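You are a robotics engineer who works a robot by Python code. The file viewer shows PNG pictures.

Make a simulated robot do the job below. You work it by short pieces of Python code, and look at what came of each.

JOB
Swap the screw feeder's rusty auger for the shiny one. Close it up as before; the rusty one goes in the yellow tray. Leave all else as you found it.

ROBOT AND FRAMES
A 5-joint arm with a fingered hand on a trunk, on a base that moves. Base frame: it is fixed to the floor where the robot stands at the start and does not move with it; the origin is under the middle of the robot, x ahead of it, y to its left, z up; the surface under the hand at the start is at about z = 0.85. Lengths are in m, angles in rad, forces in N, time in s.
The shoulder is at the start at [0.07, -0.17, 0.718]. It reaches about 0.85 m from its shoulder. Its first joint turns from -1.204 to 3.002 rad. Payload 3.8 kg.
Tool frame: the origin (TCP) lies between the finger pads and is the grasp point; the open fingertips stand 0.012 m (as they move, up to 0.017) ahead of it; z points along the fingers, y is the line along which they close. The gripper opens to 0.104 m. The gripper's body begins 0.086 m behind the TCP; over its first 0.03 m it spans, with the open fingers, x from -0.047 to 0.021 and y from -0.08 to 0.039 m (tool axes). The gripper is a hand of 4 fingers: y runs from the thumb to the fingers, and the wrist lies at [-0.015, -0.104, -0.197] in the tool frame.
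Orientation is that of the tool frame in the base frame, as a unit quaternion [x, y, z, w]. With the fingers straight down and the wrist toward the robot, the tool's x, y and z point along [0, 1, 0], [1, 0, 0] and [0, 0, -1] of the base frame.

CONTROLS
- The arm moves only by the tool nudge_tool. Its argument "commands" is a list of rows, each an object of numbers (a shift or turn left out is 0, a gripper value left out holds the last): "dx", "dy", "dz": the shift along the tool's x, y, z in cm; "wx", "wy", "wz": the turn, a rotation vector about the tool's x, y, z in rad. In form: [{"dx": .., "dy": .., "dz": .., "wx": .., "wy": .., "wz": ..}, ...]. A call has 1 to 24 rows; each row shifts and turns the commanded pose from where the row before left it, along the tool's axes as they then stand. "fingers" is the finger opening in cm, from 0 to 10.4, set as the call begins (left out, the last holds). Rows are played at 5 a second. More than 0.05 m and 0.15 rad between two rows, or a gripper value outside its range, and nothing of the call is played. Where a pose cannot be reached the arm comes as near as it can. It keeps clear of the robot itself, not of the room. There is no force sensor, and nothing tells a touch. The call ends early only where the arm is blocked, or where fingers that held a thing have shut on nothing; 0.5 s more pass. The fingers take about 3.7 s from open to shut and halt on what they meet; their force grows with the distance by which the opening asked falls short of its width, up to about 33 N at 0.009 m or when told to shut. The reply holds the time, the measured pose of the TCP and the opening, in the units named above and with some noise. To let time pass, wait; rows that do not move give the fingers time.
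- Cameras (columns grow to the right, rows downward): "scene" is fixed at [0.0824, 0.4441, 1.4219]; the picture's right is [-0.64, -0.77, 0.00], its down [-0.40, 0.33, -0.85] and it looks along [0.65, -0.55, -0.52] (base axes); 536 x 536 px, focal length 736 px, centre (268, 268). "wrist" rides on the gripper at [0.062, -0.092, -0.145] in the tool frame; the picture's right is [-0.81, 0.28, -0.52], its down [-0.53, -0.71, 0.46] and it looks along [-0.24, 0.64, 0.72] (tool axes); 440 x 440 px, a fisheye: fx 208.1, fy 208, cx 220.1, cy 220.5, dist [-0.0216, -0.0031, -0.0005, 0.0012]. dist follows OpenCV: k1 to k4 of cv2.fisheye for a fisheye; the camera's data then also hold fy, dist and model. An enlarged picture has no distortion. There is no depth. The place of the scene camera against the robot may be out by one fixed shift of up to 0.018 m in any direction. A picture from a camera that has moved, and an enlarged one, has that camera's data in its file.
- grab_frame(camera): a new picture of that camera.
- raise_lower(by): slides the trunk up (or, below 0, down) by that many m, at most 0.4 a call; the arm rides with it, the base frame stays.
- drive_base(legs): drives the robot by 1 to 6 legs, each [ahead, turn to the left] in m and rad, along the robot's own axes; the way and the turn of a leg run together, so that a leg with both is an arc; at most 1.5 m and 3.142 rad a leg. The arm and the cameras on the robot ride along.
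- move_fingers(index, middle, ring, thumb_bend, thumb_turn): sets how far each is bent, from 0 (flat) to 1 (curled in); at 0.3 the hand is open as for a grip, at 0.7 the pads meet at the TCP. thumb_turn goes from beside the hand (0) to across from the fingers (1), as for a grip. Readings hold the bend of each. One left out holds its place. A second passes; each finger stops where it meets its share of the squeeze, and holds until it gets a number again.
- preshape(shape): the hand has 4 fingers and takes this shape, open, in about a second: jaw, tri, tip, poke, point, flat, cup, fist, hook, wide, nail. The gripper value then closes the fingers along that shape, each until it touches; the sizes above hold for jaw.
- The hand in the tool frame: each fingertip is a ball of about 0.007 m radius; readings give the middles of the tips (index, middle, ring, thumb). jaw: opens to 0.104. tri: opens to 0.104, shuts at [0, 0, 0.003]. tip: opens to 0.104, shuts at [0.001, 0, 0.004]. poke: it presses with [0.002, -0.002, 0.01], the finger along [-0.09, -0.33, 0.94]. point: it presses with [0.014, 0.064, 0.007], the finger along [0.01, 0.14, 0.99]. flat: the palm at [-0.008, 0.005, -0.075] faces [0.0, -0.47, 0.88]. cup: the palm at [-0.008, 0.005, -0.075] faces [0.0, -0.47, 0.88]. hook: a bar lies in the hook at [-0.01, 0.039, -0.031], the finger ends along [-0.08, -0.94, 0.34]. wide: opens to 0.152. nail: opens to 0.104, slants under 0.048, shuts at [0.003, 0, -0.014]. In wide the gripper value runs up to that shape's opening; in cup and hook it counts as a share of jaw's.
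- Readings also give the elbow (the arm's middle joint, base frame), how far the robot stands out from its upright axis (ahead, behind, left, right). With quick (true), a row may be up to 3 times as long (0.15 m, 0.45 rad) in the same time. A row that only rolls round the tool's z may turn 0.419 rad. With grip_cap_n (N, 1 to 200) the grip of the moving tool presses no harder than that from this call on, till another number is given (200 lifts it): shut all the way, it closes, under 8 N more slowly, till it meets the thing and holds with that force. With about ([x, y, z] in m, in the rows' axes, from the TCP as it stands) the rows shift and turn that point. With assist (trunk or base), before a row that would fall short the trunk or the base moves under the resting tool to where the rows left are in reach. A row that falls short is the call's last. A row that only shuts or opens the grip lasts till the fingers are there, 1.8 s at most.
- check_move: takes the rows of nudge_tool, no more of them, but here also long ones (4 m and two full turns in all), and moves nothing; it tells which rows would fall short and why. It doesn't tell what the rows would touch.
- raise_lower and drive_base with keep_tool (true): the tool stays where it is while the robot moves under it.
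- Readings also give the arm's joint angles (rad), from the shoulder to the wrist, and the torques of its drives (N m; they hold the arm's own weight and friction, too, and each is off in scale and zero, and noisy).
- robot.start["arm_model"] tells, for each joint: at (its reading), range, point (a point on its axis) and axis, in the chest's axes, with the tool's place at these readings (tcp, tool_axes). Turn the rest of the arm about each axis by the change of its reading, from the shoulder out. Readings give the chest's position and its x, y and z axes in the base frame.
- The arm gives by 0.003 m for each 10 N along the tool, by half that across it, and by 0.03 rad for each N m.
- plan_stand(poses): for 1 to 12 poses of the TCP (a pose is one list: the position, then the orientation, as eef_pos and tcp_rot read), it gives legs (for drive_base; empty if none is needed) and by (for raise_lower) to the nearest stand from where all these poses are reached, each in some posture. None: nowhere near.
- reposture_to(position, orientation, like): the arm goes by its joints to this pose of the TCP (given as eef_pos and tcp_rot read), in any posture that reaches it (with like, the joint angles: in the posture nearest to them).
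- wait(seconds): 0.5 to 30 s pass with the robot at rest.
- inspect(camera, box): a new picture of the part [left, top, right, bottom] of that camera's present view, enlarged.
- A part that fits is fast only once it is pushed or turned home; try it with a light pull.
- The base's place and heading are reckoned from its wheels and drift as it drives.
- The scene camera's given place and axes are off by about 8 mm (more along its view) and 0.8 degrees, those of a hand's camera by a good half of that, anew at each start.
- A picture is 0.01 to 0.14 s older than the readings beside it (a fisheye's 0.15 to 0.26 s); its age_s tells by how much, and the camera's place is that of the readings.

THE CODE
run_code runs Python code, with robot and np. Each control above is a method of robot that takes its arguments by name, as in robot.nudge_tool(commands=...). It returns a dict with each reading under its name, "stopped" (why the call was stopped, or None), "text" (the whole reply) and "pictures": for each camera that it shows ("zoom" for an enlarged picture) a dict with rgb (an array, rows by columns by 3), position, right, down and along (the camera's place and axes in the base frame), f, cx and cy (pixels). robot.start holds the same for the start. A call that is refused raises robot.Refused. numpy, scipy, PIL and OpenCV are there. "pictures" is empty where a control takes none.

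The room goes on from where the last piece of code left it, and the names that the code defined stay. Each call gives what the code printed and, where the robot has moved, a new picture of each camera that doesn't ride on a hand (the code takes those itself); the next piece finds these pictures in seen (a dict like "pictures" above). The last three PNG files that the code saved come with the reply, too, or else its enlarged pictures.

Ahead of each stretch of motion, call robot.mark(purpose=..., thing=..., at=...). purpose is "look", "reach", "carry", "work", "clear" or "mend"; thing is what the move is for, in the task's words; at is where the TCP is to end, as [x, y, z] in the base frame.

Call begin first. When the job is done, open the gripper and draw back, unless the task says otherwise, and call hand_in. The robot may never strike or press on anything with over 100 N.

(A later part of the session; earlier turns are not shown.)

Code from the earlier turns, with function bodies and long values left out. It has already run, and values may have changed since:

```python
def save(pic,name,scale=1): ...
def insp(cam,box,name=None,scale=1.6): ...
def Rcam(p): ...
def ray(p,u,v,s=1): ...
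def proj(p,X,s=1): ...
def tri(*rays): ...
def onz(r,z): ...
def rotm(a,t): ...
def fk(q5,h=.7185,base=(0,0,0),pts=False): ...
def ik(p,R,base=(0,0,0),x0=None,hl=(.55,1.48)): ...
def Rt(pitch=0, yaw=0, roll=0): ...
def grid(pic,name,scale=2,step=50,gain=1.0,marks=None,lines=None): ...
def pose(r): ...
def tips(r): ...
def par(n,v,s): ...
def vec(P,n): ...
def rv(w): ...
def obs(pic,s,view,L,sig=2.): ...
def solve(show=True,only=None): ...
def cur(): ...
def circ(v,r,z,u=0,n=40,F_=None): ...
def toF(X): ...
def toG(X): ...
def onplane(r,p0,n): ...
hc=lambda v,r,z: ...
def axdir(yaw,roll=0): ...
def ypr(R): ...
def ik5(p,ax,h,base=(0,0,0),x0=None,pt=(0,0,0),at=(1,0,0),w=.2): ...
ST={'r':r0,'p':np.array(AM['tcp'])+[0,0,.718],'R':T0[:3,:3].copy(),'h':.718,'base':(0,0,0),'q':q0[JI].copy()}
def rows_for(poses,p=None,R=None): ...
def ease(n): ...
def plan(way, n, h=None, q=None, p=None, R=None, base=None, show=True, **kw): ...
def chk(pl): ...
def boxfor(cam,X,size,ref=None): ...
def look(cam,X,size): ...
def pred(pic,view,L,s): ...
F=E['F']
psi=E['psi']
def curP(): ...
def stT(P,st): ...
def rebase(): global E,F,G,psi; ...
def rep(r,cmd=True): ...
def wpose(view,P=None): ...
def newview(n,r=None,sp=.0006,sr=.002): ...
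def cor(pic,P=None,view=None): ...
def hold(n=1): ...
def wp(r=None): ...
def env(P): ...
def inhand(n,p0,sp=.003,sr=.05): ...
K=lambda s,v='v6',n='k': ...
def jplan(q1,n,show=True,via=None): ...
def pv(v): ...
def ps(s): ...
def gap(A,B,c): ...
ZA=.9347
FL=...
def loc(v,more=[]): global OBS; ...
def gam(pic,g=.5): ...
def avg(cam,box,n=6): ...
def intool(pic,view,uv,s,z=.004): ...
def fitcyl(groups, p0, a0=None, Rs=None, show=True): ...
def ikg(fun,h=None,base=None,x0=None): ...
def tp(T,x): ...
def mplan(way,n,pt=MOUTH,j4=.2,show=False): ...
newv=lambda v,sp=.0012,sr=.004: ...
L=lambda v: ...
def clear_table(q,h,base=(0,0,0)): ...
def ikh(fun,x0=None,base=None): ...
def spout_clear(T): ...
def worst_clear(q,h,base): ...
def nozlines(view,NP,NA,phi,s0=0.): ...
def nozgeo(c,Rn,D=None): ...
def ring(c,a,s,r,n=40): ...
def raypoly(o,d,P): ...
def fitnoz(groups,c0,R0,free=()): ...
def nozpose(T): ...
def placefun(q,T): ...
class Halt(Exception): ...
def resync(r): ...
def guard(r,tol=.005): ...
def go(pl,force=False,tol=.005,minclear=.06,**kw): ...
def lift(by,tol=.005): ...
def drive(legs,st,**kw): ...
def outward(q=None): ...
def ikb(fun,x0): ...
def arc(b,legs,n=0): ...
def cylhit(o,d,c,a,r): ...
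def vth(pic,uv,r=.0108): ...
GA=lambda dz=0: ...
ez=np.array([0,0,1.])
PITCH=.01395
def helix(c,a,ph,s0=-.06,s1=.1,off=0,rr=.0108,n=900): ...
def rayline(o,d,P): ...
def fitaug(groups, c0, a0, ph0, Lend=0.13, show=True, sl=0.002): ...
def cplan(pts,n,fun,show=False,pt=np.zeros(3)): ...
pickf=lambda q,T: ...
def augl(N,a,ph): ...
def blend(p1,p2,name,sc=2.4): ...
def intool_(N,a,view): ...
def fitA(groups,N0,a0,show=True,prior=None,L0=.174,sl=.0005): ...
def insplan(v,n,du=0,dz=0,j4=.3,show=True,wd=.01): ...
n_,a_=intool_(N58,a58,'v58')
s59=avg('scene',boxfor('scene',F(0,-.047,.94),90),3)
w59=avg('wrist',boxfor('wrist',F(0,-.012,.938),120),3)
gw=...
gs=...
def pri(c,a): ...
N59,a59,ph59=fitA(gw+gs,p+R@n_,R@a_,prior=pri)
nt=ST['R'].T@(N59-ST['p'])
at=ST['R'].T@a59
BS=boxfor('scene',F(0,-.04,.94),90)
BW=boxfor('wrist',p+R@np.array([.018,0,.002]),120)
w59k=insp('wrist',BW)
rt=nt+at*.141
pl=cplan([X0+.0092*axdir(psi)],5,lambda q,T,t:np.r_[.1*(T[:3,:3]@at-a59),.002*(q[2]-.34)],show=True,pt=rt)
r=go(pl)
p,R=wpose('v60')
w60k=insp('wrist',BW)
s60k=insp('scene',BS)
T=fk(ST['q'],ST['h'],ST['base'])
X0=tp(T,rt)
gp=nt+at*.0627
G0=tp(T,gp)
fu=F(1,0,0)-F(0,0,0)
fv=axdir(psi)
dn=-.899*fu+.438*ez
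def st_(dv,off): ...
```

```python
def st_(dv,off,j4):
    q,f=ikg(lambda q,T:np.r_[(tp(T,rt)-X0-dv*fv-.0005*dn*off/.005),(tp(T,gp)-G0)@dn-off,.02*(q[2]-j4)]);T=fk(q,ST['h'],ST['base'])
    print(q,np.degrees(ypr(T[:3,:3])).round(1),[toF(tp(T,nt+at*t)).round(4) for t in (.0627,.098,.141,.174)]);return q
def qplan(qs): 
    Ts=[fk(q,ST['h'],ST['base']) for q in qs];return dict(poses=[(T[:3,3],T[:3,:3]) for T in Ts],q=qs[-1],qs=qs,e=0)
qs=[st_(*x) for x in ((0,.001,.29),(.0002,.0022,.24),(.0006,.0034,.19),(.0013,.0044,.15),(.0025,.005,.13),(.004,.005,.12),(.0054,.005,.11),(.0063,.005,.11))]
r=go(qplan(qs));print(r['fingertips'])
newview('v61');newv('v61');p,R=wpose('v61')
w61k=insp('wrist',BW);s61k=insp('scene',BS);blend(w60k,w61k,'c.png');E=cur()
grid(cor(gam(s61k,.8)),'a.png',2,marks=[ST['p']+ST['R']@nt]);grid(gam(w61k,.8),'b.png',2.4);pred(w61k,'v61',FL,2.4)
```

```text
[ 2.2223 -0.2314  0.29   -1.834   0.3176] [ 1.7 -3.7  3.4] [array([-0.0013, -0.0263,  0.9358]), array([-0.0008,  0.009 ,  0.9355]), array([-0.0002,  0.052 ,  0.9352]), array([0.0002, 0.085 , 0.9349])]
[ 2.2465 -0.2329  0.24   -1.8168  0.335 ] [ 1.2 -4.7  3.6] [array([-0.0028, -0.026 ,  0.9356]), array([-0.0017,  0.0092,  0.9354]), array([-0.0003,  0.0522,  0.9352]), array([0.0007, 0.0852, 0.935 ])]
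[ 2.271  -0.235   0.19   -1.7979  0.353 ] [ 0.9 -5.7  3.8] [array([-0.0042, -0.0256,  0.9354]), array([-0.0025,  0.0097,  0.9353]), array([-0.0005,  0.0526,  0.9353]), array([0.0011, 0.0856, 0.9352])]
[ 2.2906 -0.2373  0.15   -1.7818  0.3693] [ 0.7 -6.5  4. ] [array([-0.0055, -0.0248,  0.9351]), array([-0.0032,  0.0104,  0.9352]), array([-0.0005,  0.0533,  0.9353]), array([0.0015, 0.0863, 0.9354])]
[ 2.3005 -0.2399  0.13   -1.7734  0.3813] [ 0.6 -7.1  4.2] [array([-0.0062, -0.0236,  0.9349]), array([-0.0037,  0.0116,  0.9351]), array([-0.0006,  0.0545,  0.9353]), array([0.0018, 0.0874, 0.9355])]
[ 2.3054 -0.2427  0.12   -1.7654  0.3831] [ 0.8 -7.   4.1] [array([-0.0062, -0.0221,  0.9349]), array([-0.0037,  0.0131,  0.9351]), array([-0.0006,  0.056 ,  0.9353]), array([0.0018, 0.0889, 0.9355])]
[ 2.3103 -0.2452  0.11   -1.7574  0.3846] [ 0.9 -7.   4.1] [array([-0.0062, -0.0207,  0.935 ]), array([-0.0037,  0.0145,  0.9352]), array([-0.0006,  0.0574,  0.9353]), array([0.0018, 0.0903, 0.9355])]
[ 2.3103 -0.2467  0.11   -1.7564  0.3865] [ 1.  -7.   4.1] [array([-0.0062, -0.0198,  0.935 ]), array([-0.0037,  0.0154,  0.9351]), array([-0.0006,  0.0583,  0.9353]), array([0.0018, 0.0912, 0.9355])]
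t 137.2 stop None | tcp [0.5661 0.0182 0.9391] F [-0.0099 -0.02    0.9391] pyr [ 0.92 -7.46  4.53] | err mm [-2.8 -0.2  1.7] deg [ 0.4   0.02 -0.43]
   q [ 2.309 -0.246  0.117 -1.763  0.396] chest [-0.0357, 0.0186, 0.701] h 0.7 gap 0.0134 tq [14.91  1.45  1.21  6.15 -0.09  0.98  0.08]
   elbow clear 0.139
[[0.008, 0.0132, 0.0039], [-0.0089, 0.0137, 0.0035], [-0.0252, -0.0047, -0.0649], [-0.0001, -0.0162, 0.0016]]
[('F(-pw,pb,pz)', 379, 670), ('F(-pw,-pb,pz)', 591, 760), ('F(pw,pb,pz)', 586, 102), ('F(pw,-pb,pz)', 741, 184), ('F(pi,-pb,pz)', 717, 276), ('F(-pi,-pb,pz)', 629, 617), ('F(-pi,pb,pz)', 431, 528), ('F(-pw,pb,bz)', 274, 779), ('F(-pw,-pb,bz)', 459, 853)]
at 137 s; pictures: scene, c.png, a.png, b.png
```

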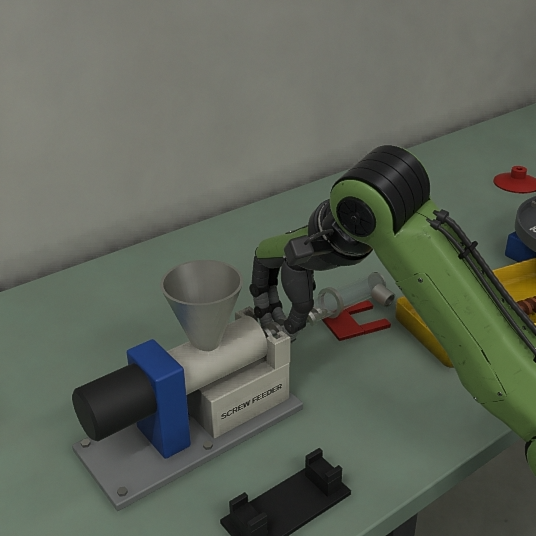

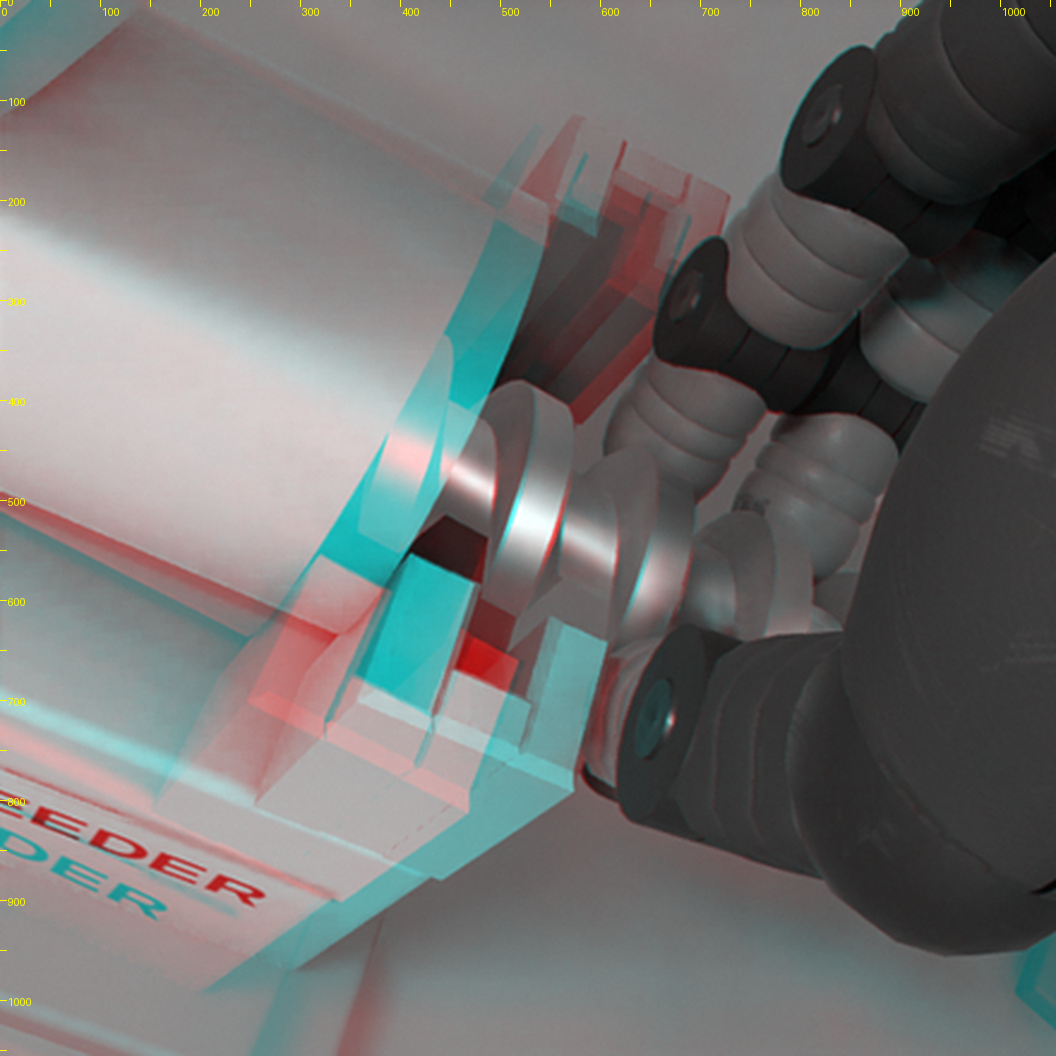

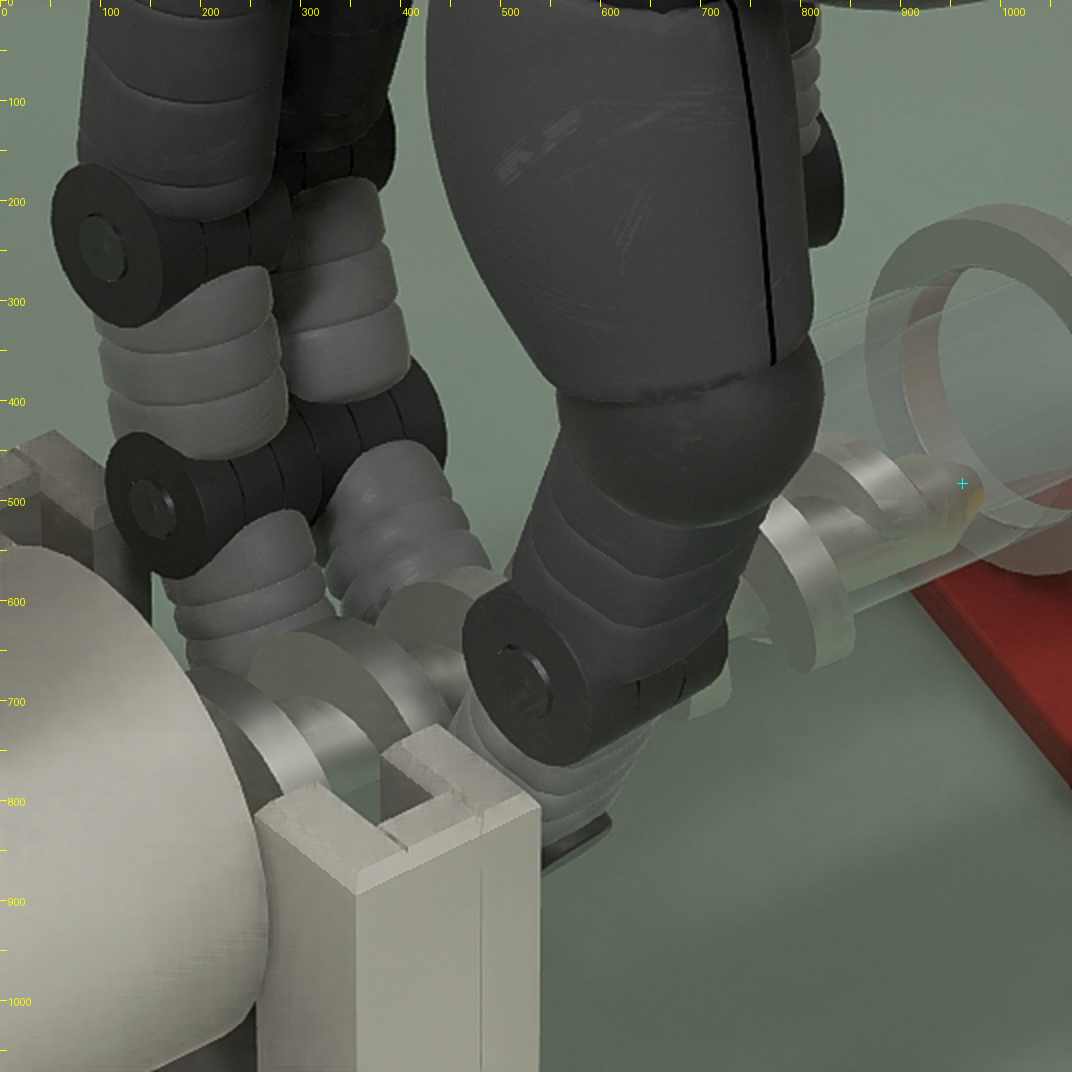

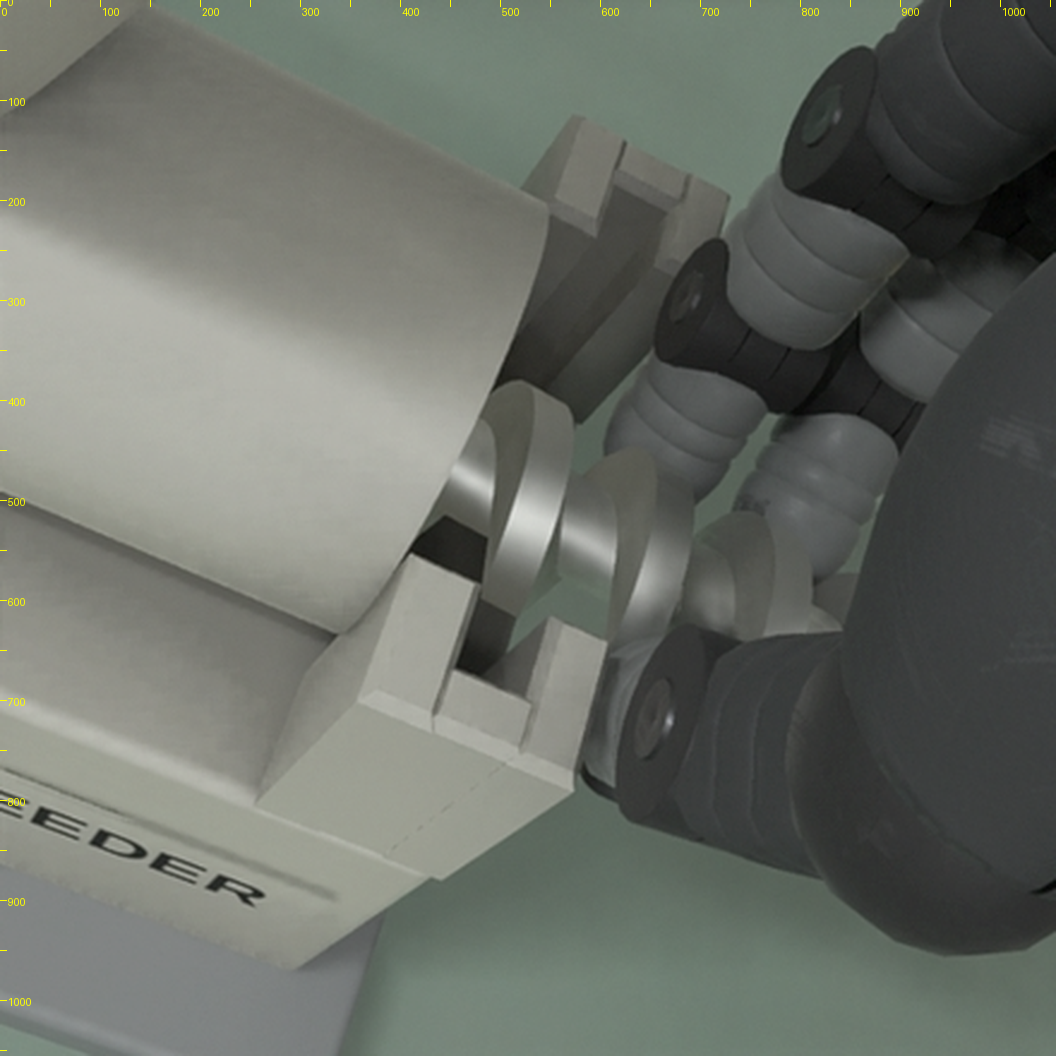

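```python
r=robot.move_fingers(thumb_bend=.53);rep(r);print(r['fingertips'],r['bend'],r['shape'])
newview('v62');newv('v62');p,R=wpose('v62')
w62k=insp('wrist',BW);s62k=insp('scene',BS);E=cur()
grid(cor(gam(s62k,.8)),'a.png',2,marks=[ST['p']+ST['R']@nt]);grid(gam(w62k,.7),'b.png',2.4);pred(w62k,'v62',FL,2.4)
```

```text
t 138.2 stop None | tcp [0.5664 0.0182 0.9392] F [-0.0096 -0.02    0.9392] pyr [ 0.92 -7.46  4.53] | err mm [-2.5 -0.2  1.8] deg [ 0.4   0.02 -0.43]
   q [ 2.306 -0.246  0.12  -1.763  0.394] chest [-0.0357, 0.0187, 0.701] h 0.7 gap 0.0292 tq [12.42  1.47  0.79  5.6  -0.06  0.26  0.01]
[[0.008, 0.0132, 0.0039], [-0.0089, 0.0137, 0.0035], [-0.0252, -0.0047, -0.0649], [-0.0016, -0.0294, 0.0024]] [0.64, 0.65, 1.0, 0.57, 1.0] fingers
[('F(-pw,pb,pz)', 378, 674), ('F(-pw,-pb,pz)', 590, 764), ('F(pw,pb,pz)', 585, 104), ('F(pw,-pb,pz)', 741, 186), ('F(pi,-pb,pz)', 717, 279), ('F(-pi,-pb,pz)', 627, 620), ('F(-pi,pb,pz)', 430, 532), ('F(-pw,pb,bz)', 273, 782), ('F(-pw,-pb,bz)', 458, 856)]
at 138 s; pictures: scene, a.png, b.png
```

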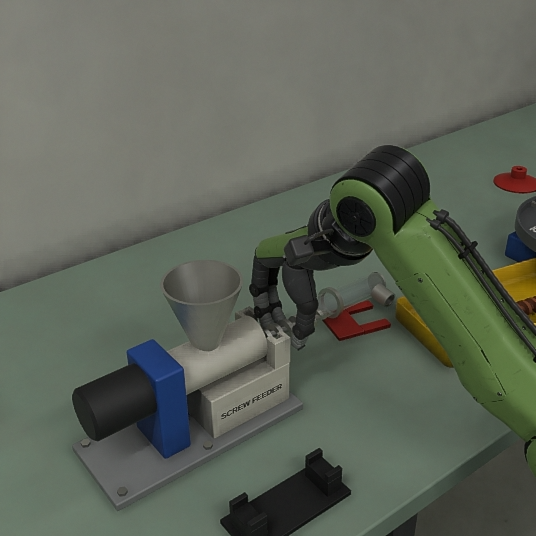

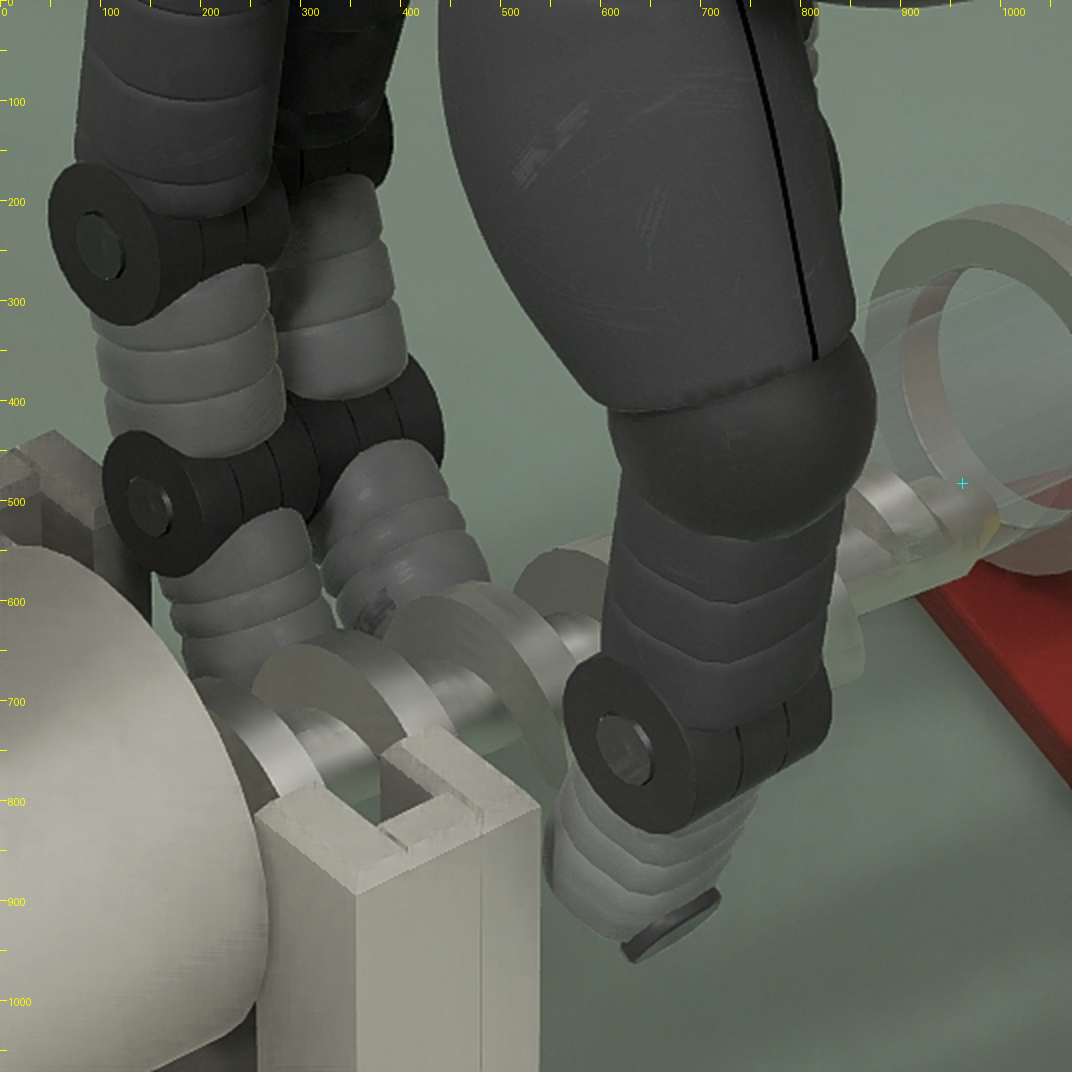

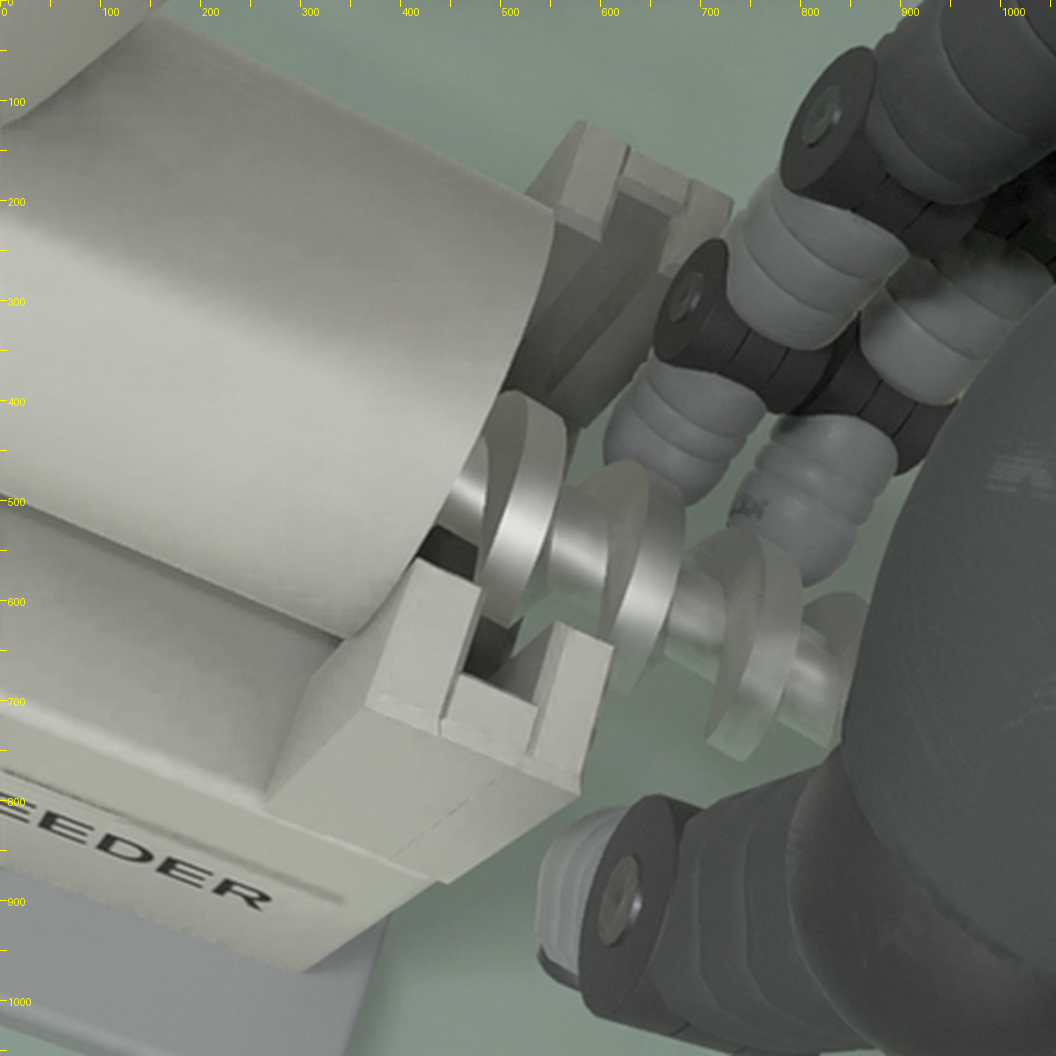

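```python
robot.mark(purpose='reach',thing='shiny auger',at=[float(x) for x in F(0,-.051,.93)])
P0=ST['p'].copy();y0=ypr(ST['R'])
pl=cplan([P0+.015*ez+.001*fu],4,lambda q,T,t:np.r_[.1*(ypr(T[:3,:3])[1]-y0[1]),.01*(q[2]-.14)],show=True);r=go(pl)
newview('v63');newv('v63');p,R=wpose('v63')
w63k=look('wrist',F(0,-.025,.93),120);s63k=insp('scene',BS);E=cur()
grid(cor(gam(s63k,.8)),'a.png',2,marks=[E['TIP']('v63',i) for i in (0,1,3)]);grid(gam(w63k,.7),'b.png',2.4);pred(w63k,'v63',FL,2.4);pred(s63k,'v63',[f'TIP("v63",{i})' for i in (0,1,3)],2)
```

```text
[0.5691 0.0184 0.9405] [ 1.4 -7.   4.5] [ 2.3002 -0.2448  0.14   -1.7682  0.3892] 0.136
  [0.5694 0.0184 0.9449] [ 2.2 -7.   4.9] [ 2.3063 -0.2438  0.14   -1.7594  0.3916] 0.138
  [0.5697 0.0184 0.9494] [ 3.  -7.   5.2] [ 2.3124 -0.2428  0.14   -1.7504  0.3941] 0.140
  [0.5699 0.0183 0.9524] [ 3.6 -7.   5.4] [ 2.3165 -0.2421  0.14   -1.7442  0.3959] 0.141
t 139.5 stop None | tcp [0.5695 0.0202 0.953 ] F [-0.0066 -0.0178  0.953 ] pyr [ 3.21 -7.26  5.73] | err mm [-0.4  1.9  0.6] deg [ 0.37  0.32 -0.2 ]
   q [ 2.3   -0.243  0.171 -1.765  0.401] chest [-0.0355, 0.0189, 0.7012] h 0.7 gap 0.0292 tq [14.41  2.85  1.11  5.61 -0.09  0.5  -0.02]
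   elbow clear 0.136
[('F(-pw,pb,pz)', 202, 608), ('F(-pw,-pb,pz)', 401, 687), ('F(pw,pb,pz)', 394, 67), ('F(pw,-pb,pz)', 541, 139), ('F(pi,-pb,pz)', 519, 227), ('F(-pi,-pb,pz)', 436, 551), ('F(-pi,pb,pz)', 250, 473), ('F(-pw,pb,bz)', 109, 711), ('F(-pw,-pb,bz)', 284, 777)]
[('TIP("v63",0)', 221, 530), ('TIP("v63",1)', 401, 478), ('TIP("v63",3)', 602, 753)]
at 140 s; pictures: scene, a.png, b.png
```

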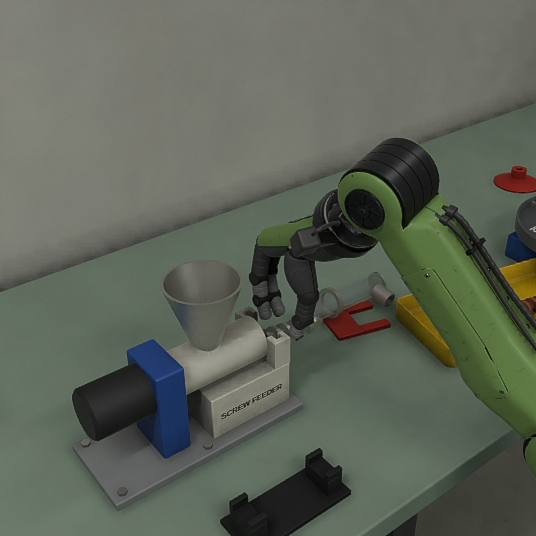

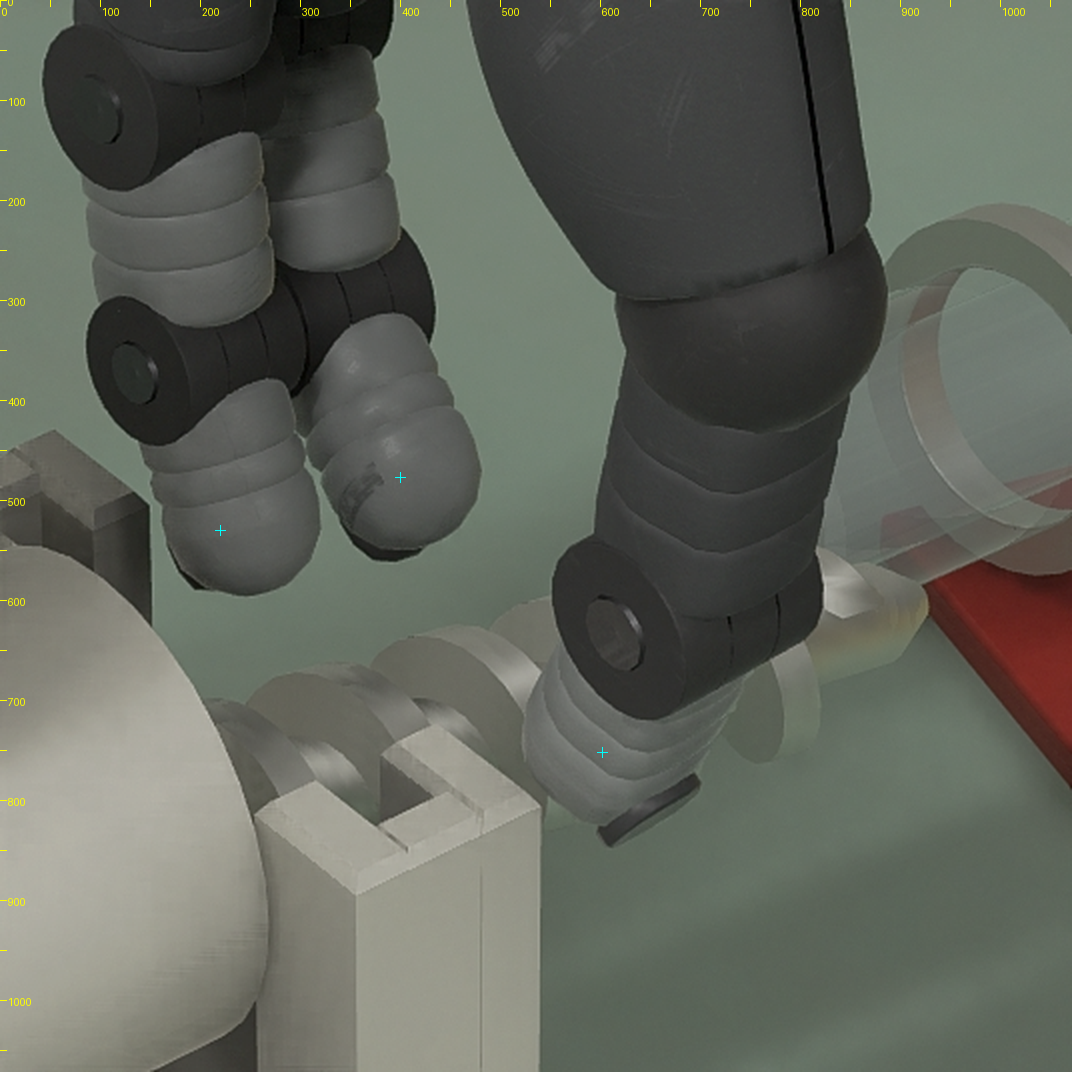

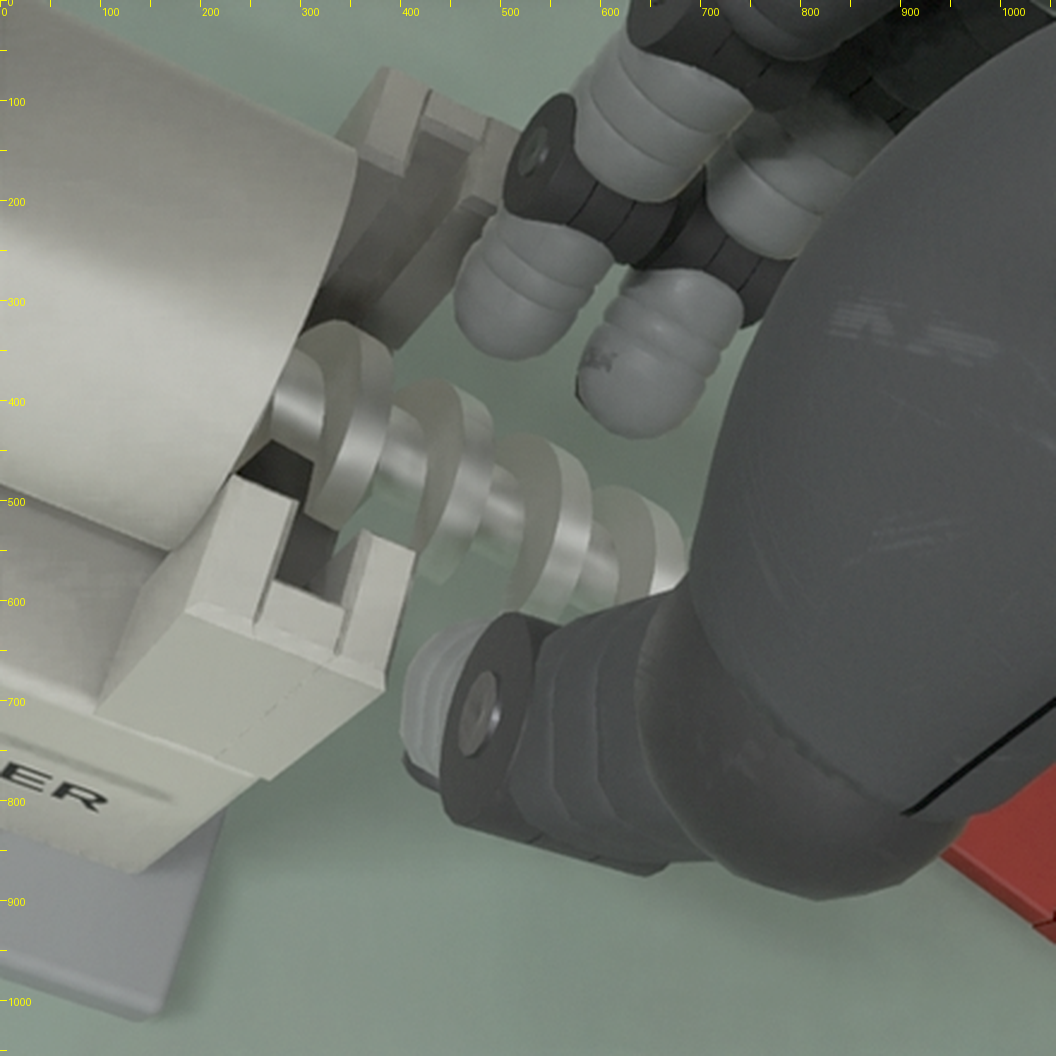

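```python
obs(w63k,2.4,'v63',[(FL[i],*uv) for i,uv in ((0,(186,612)),(1,(385,691)),(2,(386,66)),(5,(420,554)),(6,(236,474)),(7,(95,713)),(8,(270,780)))],3)
obs(s63k,2,'v63',[('TIP("v63",0)',241,517),('TIP("v63",1)',403,471),('TIP("v63",3)',612,738)],10);loc('v63');p,R=wpose('v63')
gw=[(w63k,'v63',2.4,dict(f=[(372,338),(472,397),(567,453),(660,508),(320,521),(428,579)],hf=[(378,440),(480,495),(582,550)],hr=[(340,440),(446,495),(550,550),(654,550)]))]
gs=[(s63k,'v63',2,dict(f=[(325,664),(445,627),(797,757)],hr=[(395,722),(513,700),(270,760),(775,690)],nose=[(921,587),(930,612)],s=[(850,668),(880,659)]))]
N63,a63,ph63=fitA(gw+gs,F(0,-.082,.92),axdir(psi,.11),prior=lambda c,a:(toF(c+a*.141)-[0,0,ZA+.001])[[0,2]]/.001)
print([toF(N63+a63*t) for t in (.032,.06,.096,.141,.174)])
for th in (-90,90):
    s_=(np.radians(th)-ph63)/2/np.pi*PITCH+PITCH/2+PITCH*np.arange(1,4);print(th,s_.round(4))
```

```text
b8x=-0.0023±0.0001; b8y=0.0021±0.0010; b8t=0.0026±0.0017
rms 0.4689661541337881
true tcp F [-0.0059 -0.019   0.9533] [ 3.1348 -7.1799  5.697 ] cmd F [-0.0061 -0.0196  0.9524] [ 3.5739 -7.0056  5.4085]
nose F [-0.0044 -0.0824  0.9176] yaw-psi,roll [-1.81  7.6 ] ph 0.49 L 0.1740 cost 10.6 [-0.  -0.1 -0.1 -0.2 -0.5 -0.5  0.1  0.3 -0.1  0.3  0.2 -0.1 -0.1 -0.2 -0.2  0.3 -1.1  0.  -1.   0.2  0.2  0.2 -0.3 -0.3  0.   0.   0.2]
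[array([-0.0034, -0.0507,  0.9218]), array([-0.0025, -0.023 ,  0.9255]), array([-0.0014,  0.0127,  0.9303]), array([0.    , 0.0572, 0.9362]), array([0.0011, 0.0899, 0.9406])]
-90 [0.0163 0.0303 0.0442]
90 [0.0233 0.0373 0.0512]
at 140 s; pictures: none, as the robot has not moved
```

```python
GP=N63+a63*.031+.0005*fu-.0005*ez;AP=np.array([0,-.0004,.0032]);j0=ST['q'][2];y0=ypr(ST['R'])
pl=cplan([F(-.005,-.036,.948),GP+.013*ez,GP],10,lambda q,T,t:np.r_[.1*(ypr(T[:3,:3])[1]-(y0[1]+(psi-.02-y0[1])*t)),.01*(q[2]-(j0+(.36-j0)*t))],show=True,pt=AP);r=go(pl,fingers=3.4);print(r['fingertips'],r['shape'])
newview('v64');newv('v64');p,R=wpose('v64')
w64=look('wrist',F(0,-.025,.93),120);s64=look('scene',F(0,-.05,.925),80);E=cur()
grid(cor(gam(s64,.8)),'a.png',2,marks=[E['TIP']('v64',i) for i in (0,1,3)]);grid(gam(w64,.7),'b.png',2.4);pred(w64,'v64',FL,2.4);pred(s64,'v64',[f'TIP("v64",{i})' for i in (0,1,3)],2)
```

```text
[0.57   0.0151 0.9522] [ 3.3 -6.8  5.3] [ 2.3092 -0.2367  0.1541 -1.7553  0.3869] 0.139
  [0.5701 0.0107 0.9519] [ 3.  -6.6  5.1] [ 2.2992 -0.2293  0.1734 -1.7702  0.3746] 0.135
  [0.5702 0.0053 0.9515] [ 2.7 -6.3  4.9] [ 2.2872 -0.2205  0.1968 -1.7877  0.36  ] 0.131
  [ 0.5704 -0.0001  0.9497] [ 2.1 -6.   4.7] [ 2.272  -0.2118  0.2227 -1.8081  0.3443] 0.126
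  [ 0.5708 -0.0048  0.9455] [ 1.3 -5.7  4.3] [ 2.2527 -0.2045  0.25   -1.8315  0.3289] 0.119
  [ 0.5712 -0.0095  0.9414] [ 0.4 -5.4  4. ] [ 2.2334 -0.1972  0.2773 -1.8541  0.3138] 0.113
  [ 0.5716 -0.014   0.9374] [-0.3 -5.   3.7] [ 2.2151 -0.1903  0.3032 -1.8751  0.2997] 0.106
  [ 0.5717 -0.0141  0.9321] [-1.1 -4.8  3.5] [ 2.1964 -0.1907  0.3266 -1.8944  0.2934] 0.100
  [ 0.5717 -0.0141  0.9276] [-1.8 -4.5  3.3] [ 2.1808 -0.1911  0.3459 -1.9102  0.2886] 0.095
  [ 0.5718 -0.0141  0.9243] [-2.3 -4.4  3.1] [ 2.1694 -0.1915  0.36   -1.9214  0.2851] 0.091
t 142.0 stop None | tcp [ 0.5713 -0.0147  0.9256] F [-0.0028 -0.0525  0.9256] pyr [-2.57 -4.63  3.3 ] | err mm [-0.5 -0.6  1.3] deg [ 0.18  0.27 -0.25]
   q [ 2.164 -0.192  0.365 -1.927  0.29 ] chest [-0.0366, 0.0185, 0.7027] h 0.7 gap 0.0309 tq [15.    1.44  1.25  6.11 -0.04  0.39  0.06]
   elbow clear 0.089
[[0.0097, 0.0241, 0.0043], [-0.0088, 0.0241, 0.0039], [-0.0247, -0.0071, -0.055], [0.0, -0.0248, 0.0031]] tri
[('F(-pw,pb,pz)', 51, 596), ('F(-pw,-pb,pz)', 306, 722), ('F(pw,pb,pz)', 441, -6), ('F(pw,-pb,pz)', 620, 103), ('F(pi,-pb,pz)', 571, 200), ('F(-pi,-pb,pz)', 386, 565), ('F(-pi,pb,pz)', 151, 442), ('F(-pw,pb,bz)', 1, 727), ('F(-pw,-pb,bz)', 215, 828)]
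[('TIP("v64",0)', 321, 491), ('TIP("v64",1)', 492, 422), ('TIP("v64",3)', 781, 711)]
at 142 s; pictures: scene, a.png, b.png
```

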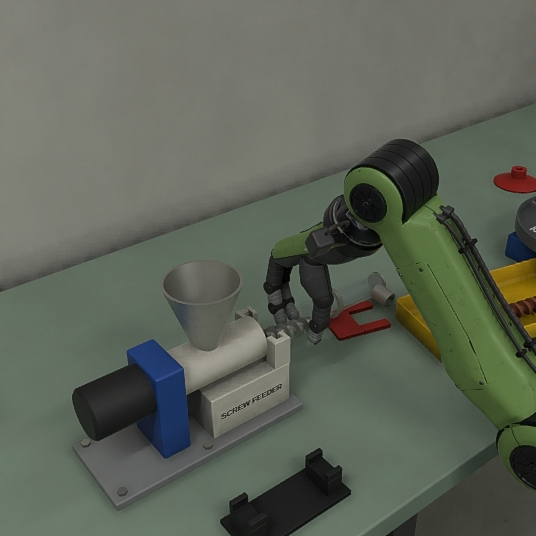

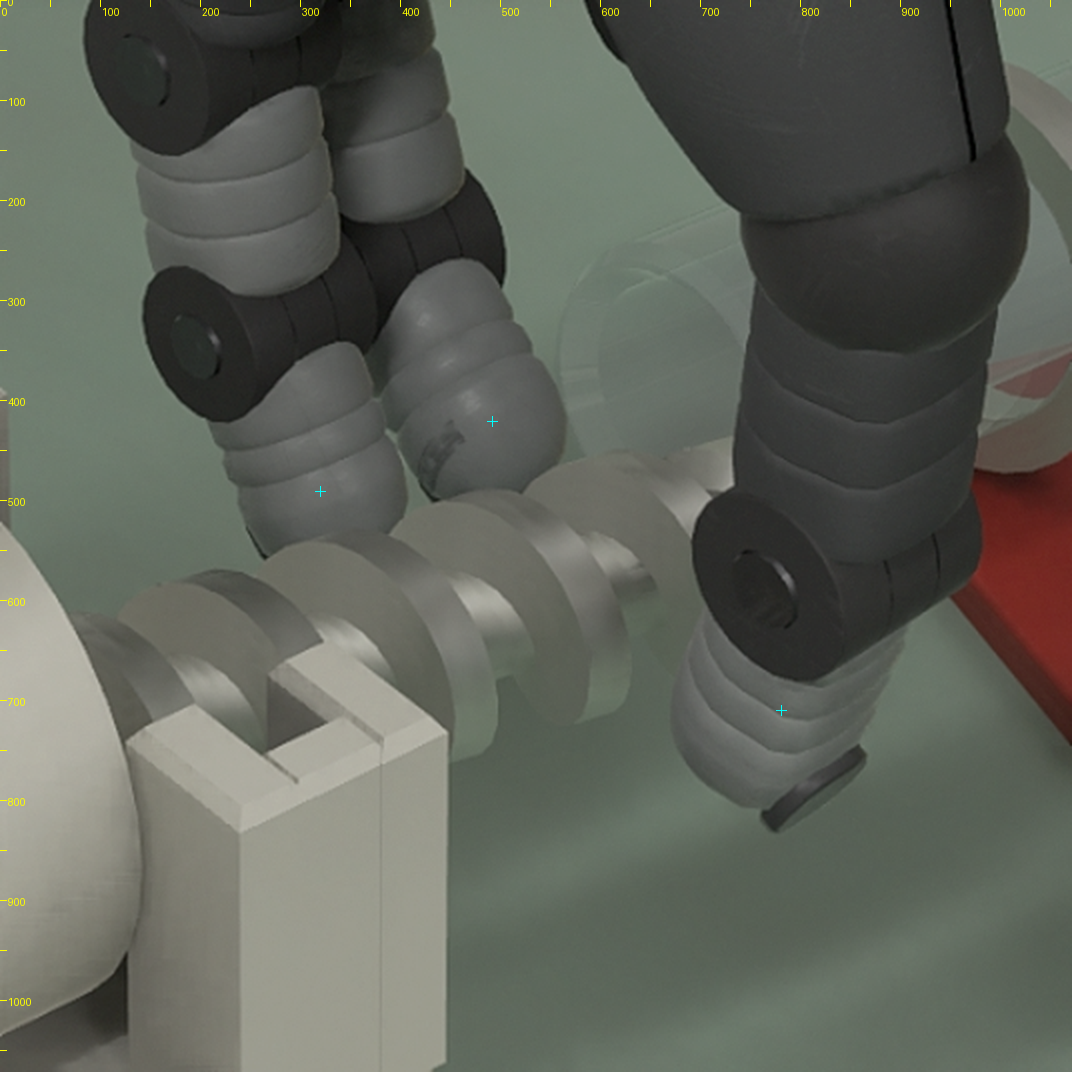

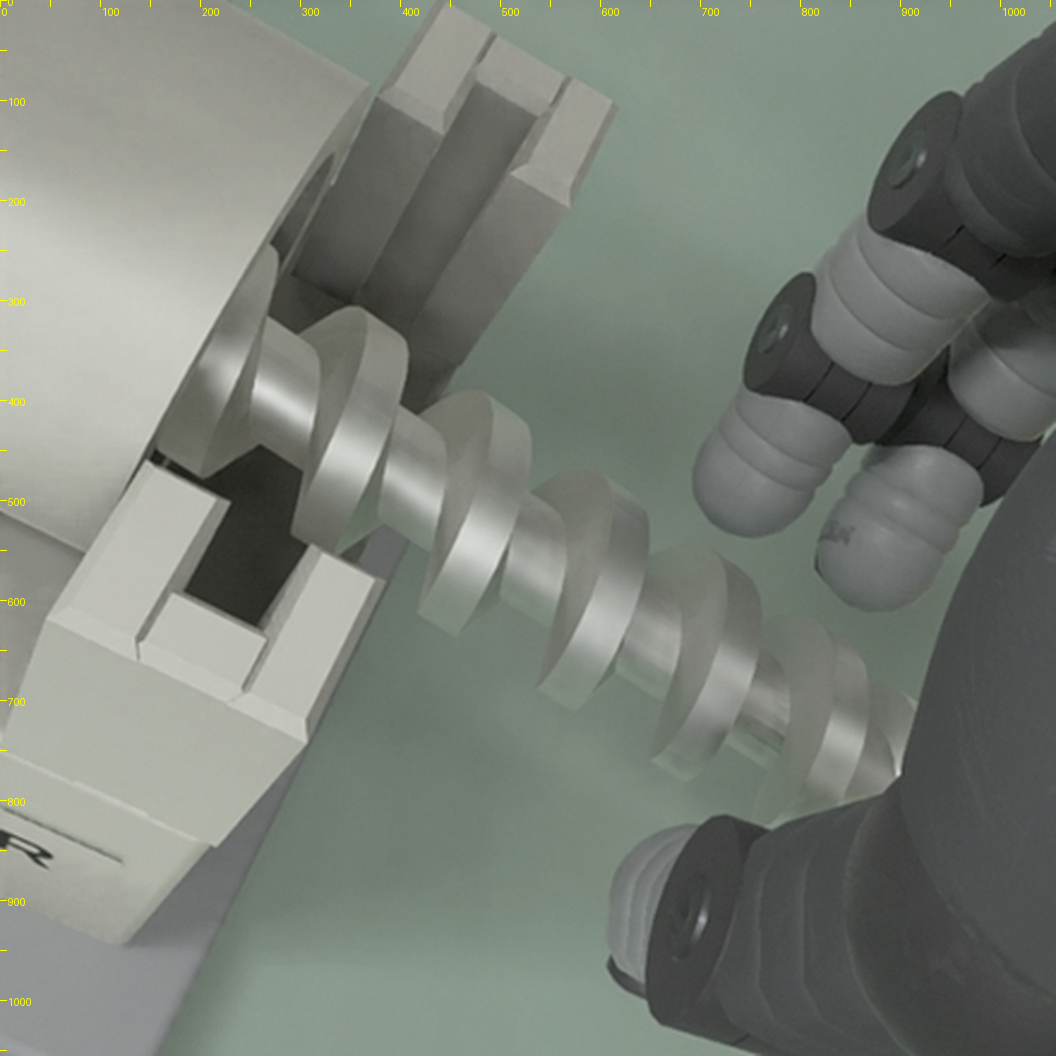

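```python
r=go(hold(1),fingers=0,grip_cap_n=14);print(r['fingertips'])
robot.mark(purpose='work',thing='shiny auger',at=[float(x) for x in F(0,-.031,.937)])
BW=boxfor('wrist',p+R@np.array([.022,0,.002]),120);w65=insp('wrist',BW);BS=boxfor('scene',F(0,-.04,.93),80);s65=insp('scene',BS)
T=fk(ST['q'],ST['h'],ST['base']);A0=tp(T,AP);v0=toF(A0)[1];j0=ST['q'][2];y0=ypr(ST['R'])
pl=cplan([A0+.004*a63,F(-.0007,v0+.0055,.9330),F(-.0007,v0+.012,.9335)],12,lambda q,T,t:np.r_[.1*(ypr(T[:3,:3])[1]-(y0[1]+(psi+.005-y0[1])*min(1,t*1.4))),.01*(q[2]-(j0+(.27-j0)*t))],show=True,pt=AP);r=go(pl);print(r['fingertips'])
newview('v66');newv('v66');p,R=wpose('v66')
w66=insp('wrist',BW);s66=insp('scene',BS);E=cur();blend(w65,w66,'c.png')
grid(cor(gam(s66,.8)),'a.png',2,marks=[E['TIP']('v66',i) for i in (0,1,3)]+[F(0,-.062,.9335),F(0,-.0705,.9335)]);grid(gam(w66,.7),'b.png',2.4);pred(w66,'v66',FL,2.4);pred(s66,'v66',[f'TIP("v66",{i})' for i in (0,1,3)],2)
```

```text
t 143.6 stop None | tcp [ 0.5724 -0.014   0.9245] F [-0.0018 -0.0518  0.9245] pyr [-2.82 -4.64  3.37] | err mm [0.6 0.1 0.2] deg [ 0.27  0.51 -0.24]
   q [ 2.162 -0.19   0.367 -1.927  0.293] chest [-0.0365, 0.0185, 0.7027] h 0.7 gap 0.0132 tq [16.44  1.65  0.62  5.47 -0.09  0.5  -0.01]
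   elbow clear 0.089
[[0.0092, 0.0154, 0.0044], [-0.0096, 0.0161, 0.004], [-0.0253, -0.0071, -0.063], [0.0, -0.0146, 0.0031]]
  [ 0.5719 -0.013   0.9245] [-2.2 -4.3  3.1] [ 2.1718 -0.1934  0.3554 -1.9175  0.2848] 0.092
  [ 0.572  -0.0115  0.9247] [-2.1 -4.1  3. ] [ 2.1749 -0.196   0.3492 -1.9123  0.2845] 0.093
  [ 0.5722 -0.0101  0.9253] [-1.9 -4.   2.9] [ 2.1792 -0.1984  0.3417 -1.9055  0.2835] 0.095
  [ 0.5725 -0.0098  0.9274] [-1.4 -3.8  2.8] [ 2.1858 -0.1987  0.3333 -1.8963  0.2805] 0.097
  [ 0.5729 -0.0095  0.9295] [-0.9 -3.6  2.7] [ 2.1929 -0.1991  0.3243 -1.8862  0.2772] 0.099
  [ 0.5733 -0.0092  0.9318] [-0.5 -3.4  2.6] [ 2.2003 -0.1996  0.315  -1.8758  0.2738] 0.102
  [ 0.5737 -0.009   0.934 ] [ 0.  -3.2  2.5] [ 2.2076 -0.2     0.3057 -1.8652  0.2703] 0.104
  [ 0.5741 -0.0087  0.9362] [ 0.5 -3.   2.4] [ 2.2146 -0.2004  0.2967 -1.855   0.267 ] 0.107
  [ 0.5742 -0.0067  0.9364] [ 0.7 -2.9  2.4] [ 2.2188 -0.2037  0.2883 -1.8483  0.2697] 0.108
  [ 0.5743 -0.0048  0.9365] [ 0.8 -2.9  2.4] [ 2.2224 -0.2067  0.2808 -1.8425  0.2726] 0.109
  [ 0.5744 -0.0033  0.9366] [ 0.9 -2.9  2.4] [ 2.2255 -0.2092  0.2746 -1.8375  0.275 ] 0.110
  [ 0.5745 -0.0022  0.9367] [ 1.  -2.9  2.4] [ 2.2278 -0.2111  0.27   -1.8338  0.2768] 0.111
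t 146.5 stop None | tcp [ 0.5739 -0.0022  0.9375] F [-0.0009 -0.0399  0.9375] pyr [ 0.72 -3.65  2.62] | err mm [-0.5  0.   0.8] deg [ 0.25  0.23 -0.7 ]
   q [ 2.232 -0.211  0.258 -1.833  0.288] chest [-0.0365, 0.0185, 0.7027] h 0.7 gap 0.0124 tq [15.6   1.86  1.1   6.62 -0.08  0.61  0.12]
   elbow clear 0.113
[[0.0086, 0.0152, 0.0044], [-0.0091, 0.0151, 0.0038], [-0.0263, -0.0043, -0.066], [0.0, -0.0146, 0.0031]]
[('F(-pw,pb,pz)', 153, 641), ('F(-pw,-pb,pz)', 383, 758), ('F(pw,pb,pz)', 483, 72), ('F(pw,-pb,pz)', 645, 173), ('F(pi,-pb,pz)', 604, 264), ('F(-pi,-pb,pz)', 449, 610), ('F(-pi,pb,pz)', 237, 496), ('F(-pw,pb,bz)', 71, 761), ('F(-pw,-pb,bz)', 269, 856)]
[('TIP("v66",0)', 353, 456), ('TIP("v66",1)', 520, 383), ('TIP("v66",3)', 667, 592)]
at 146 s; pictures: scene, c.png, a.png, b.png
```

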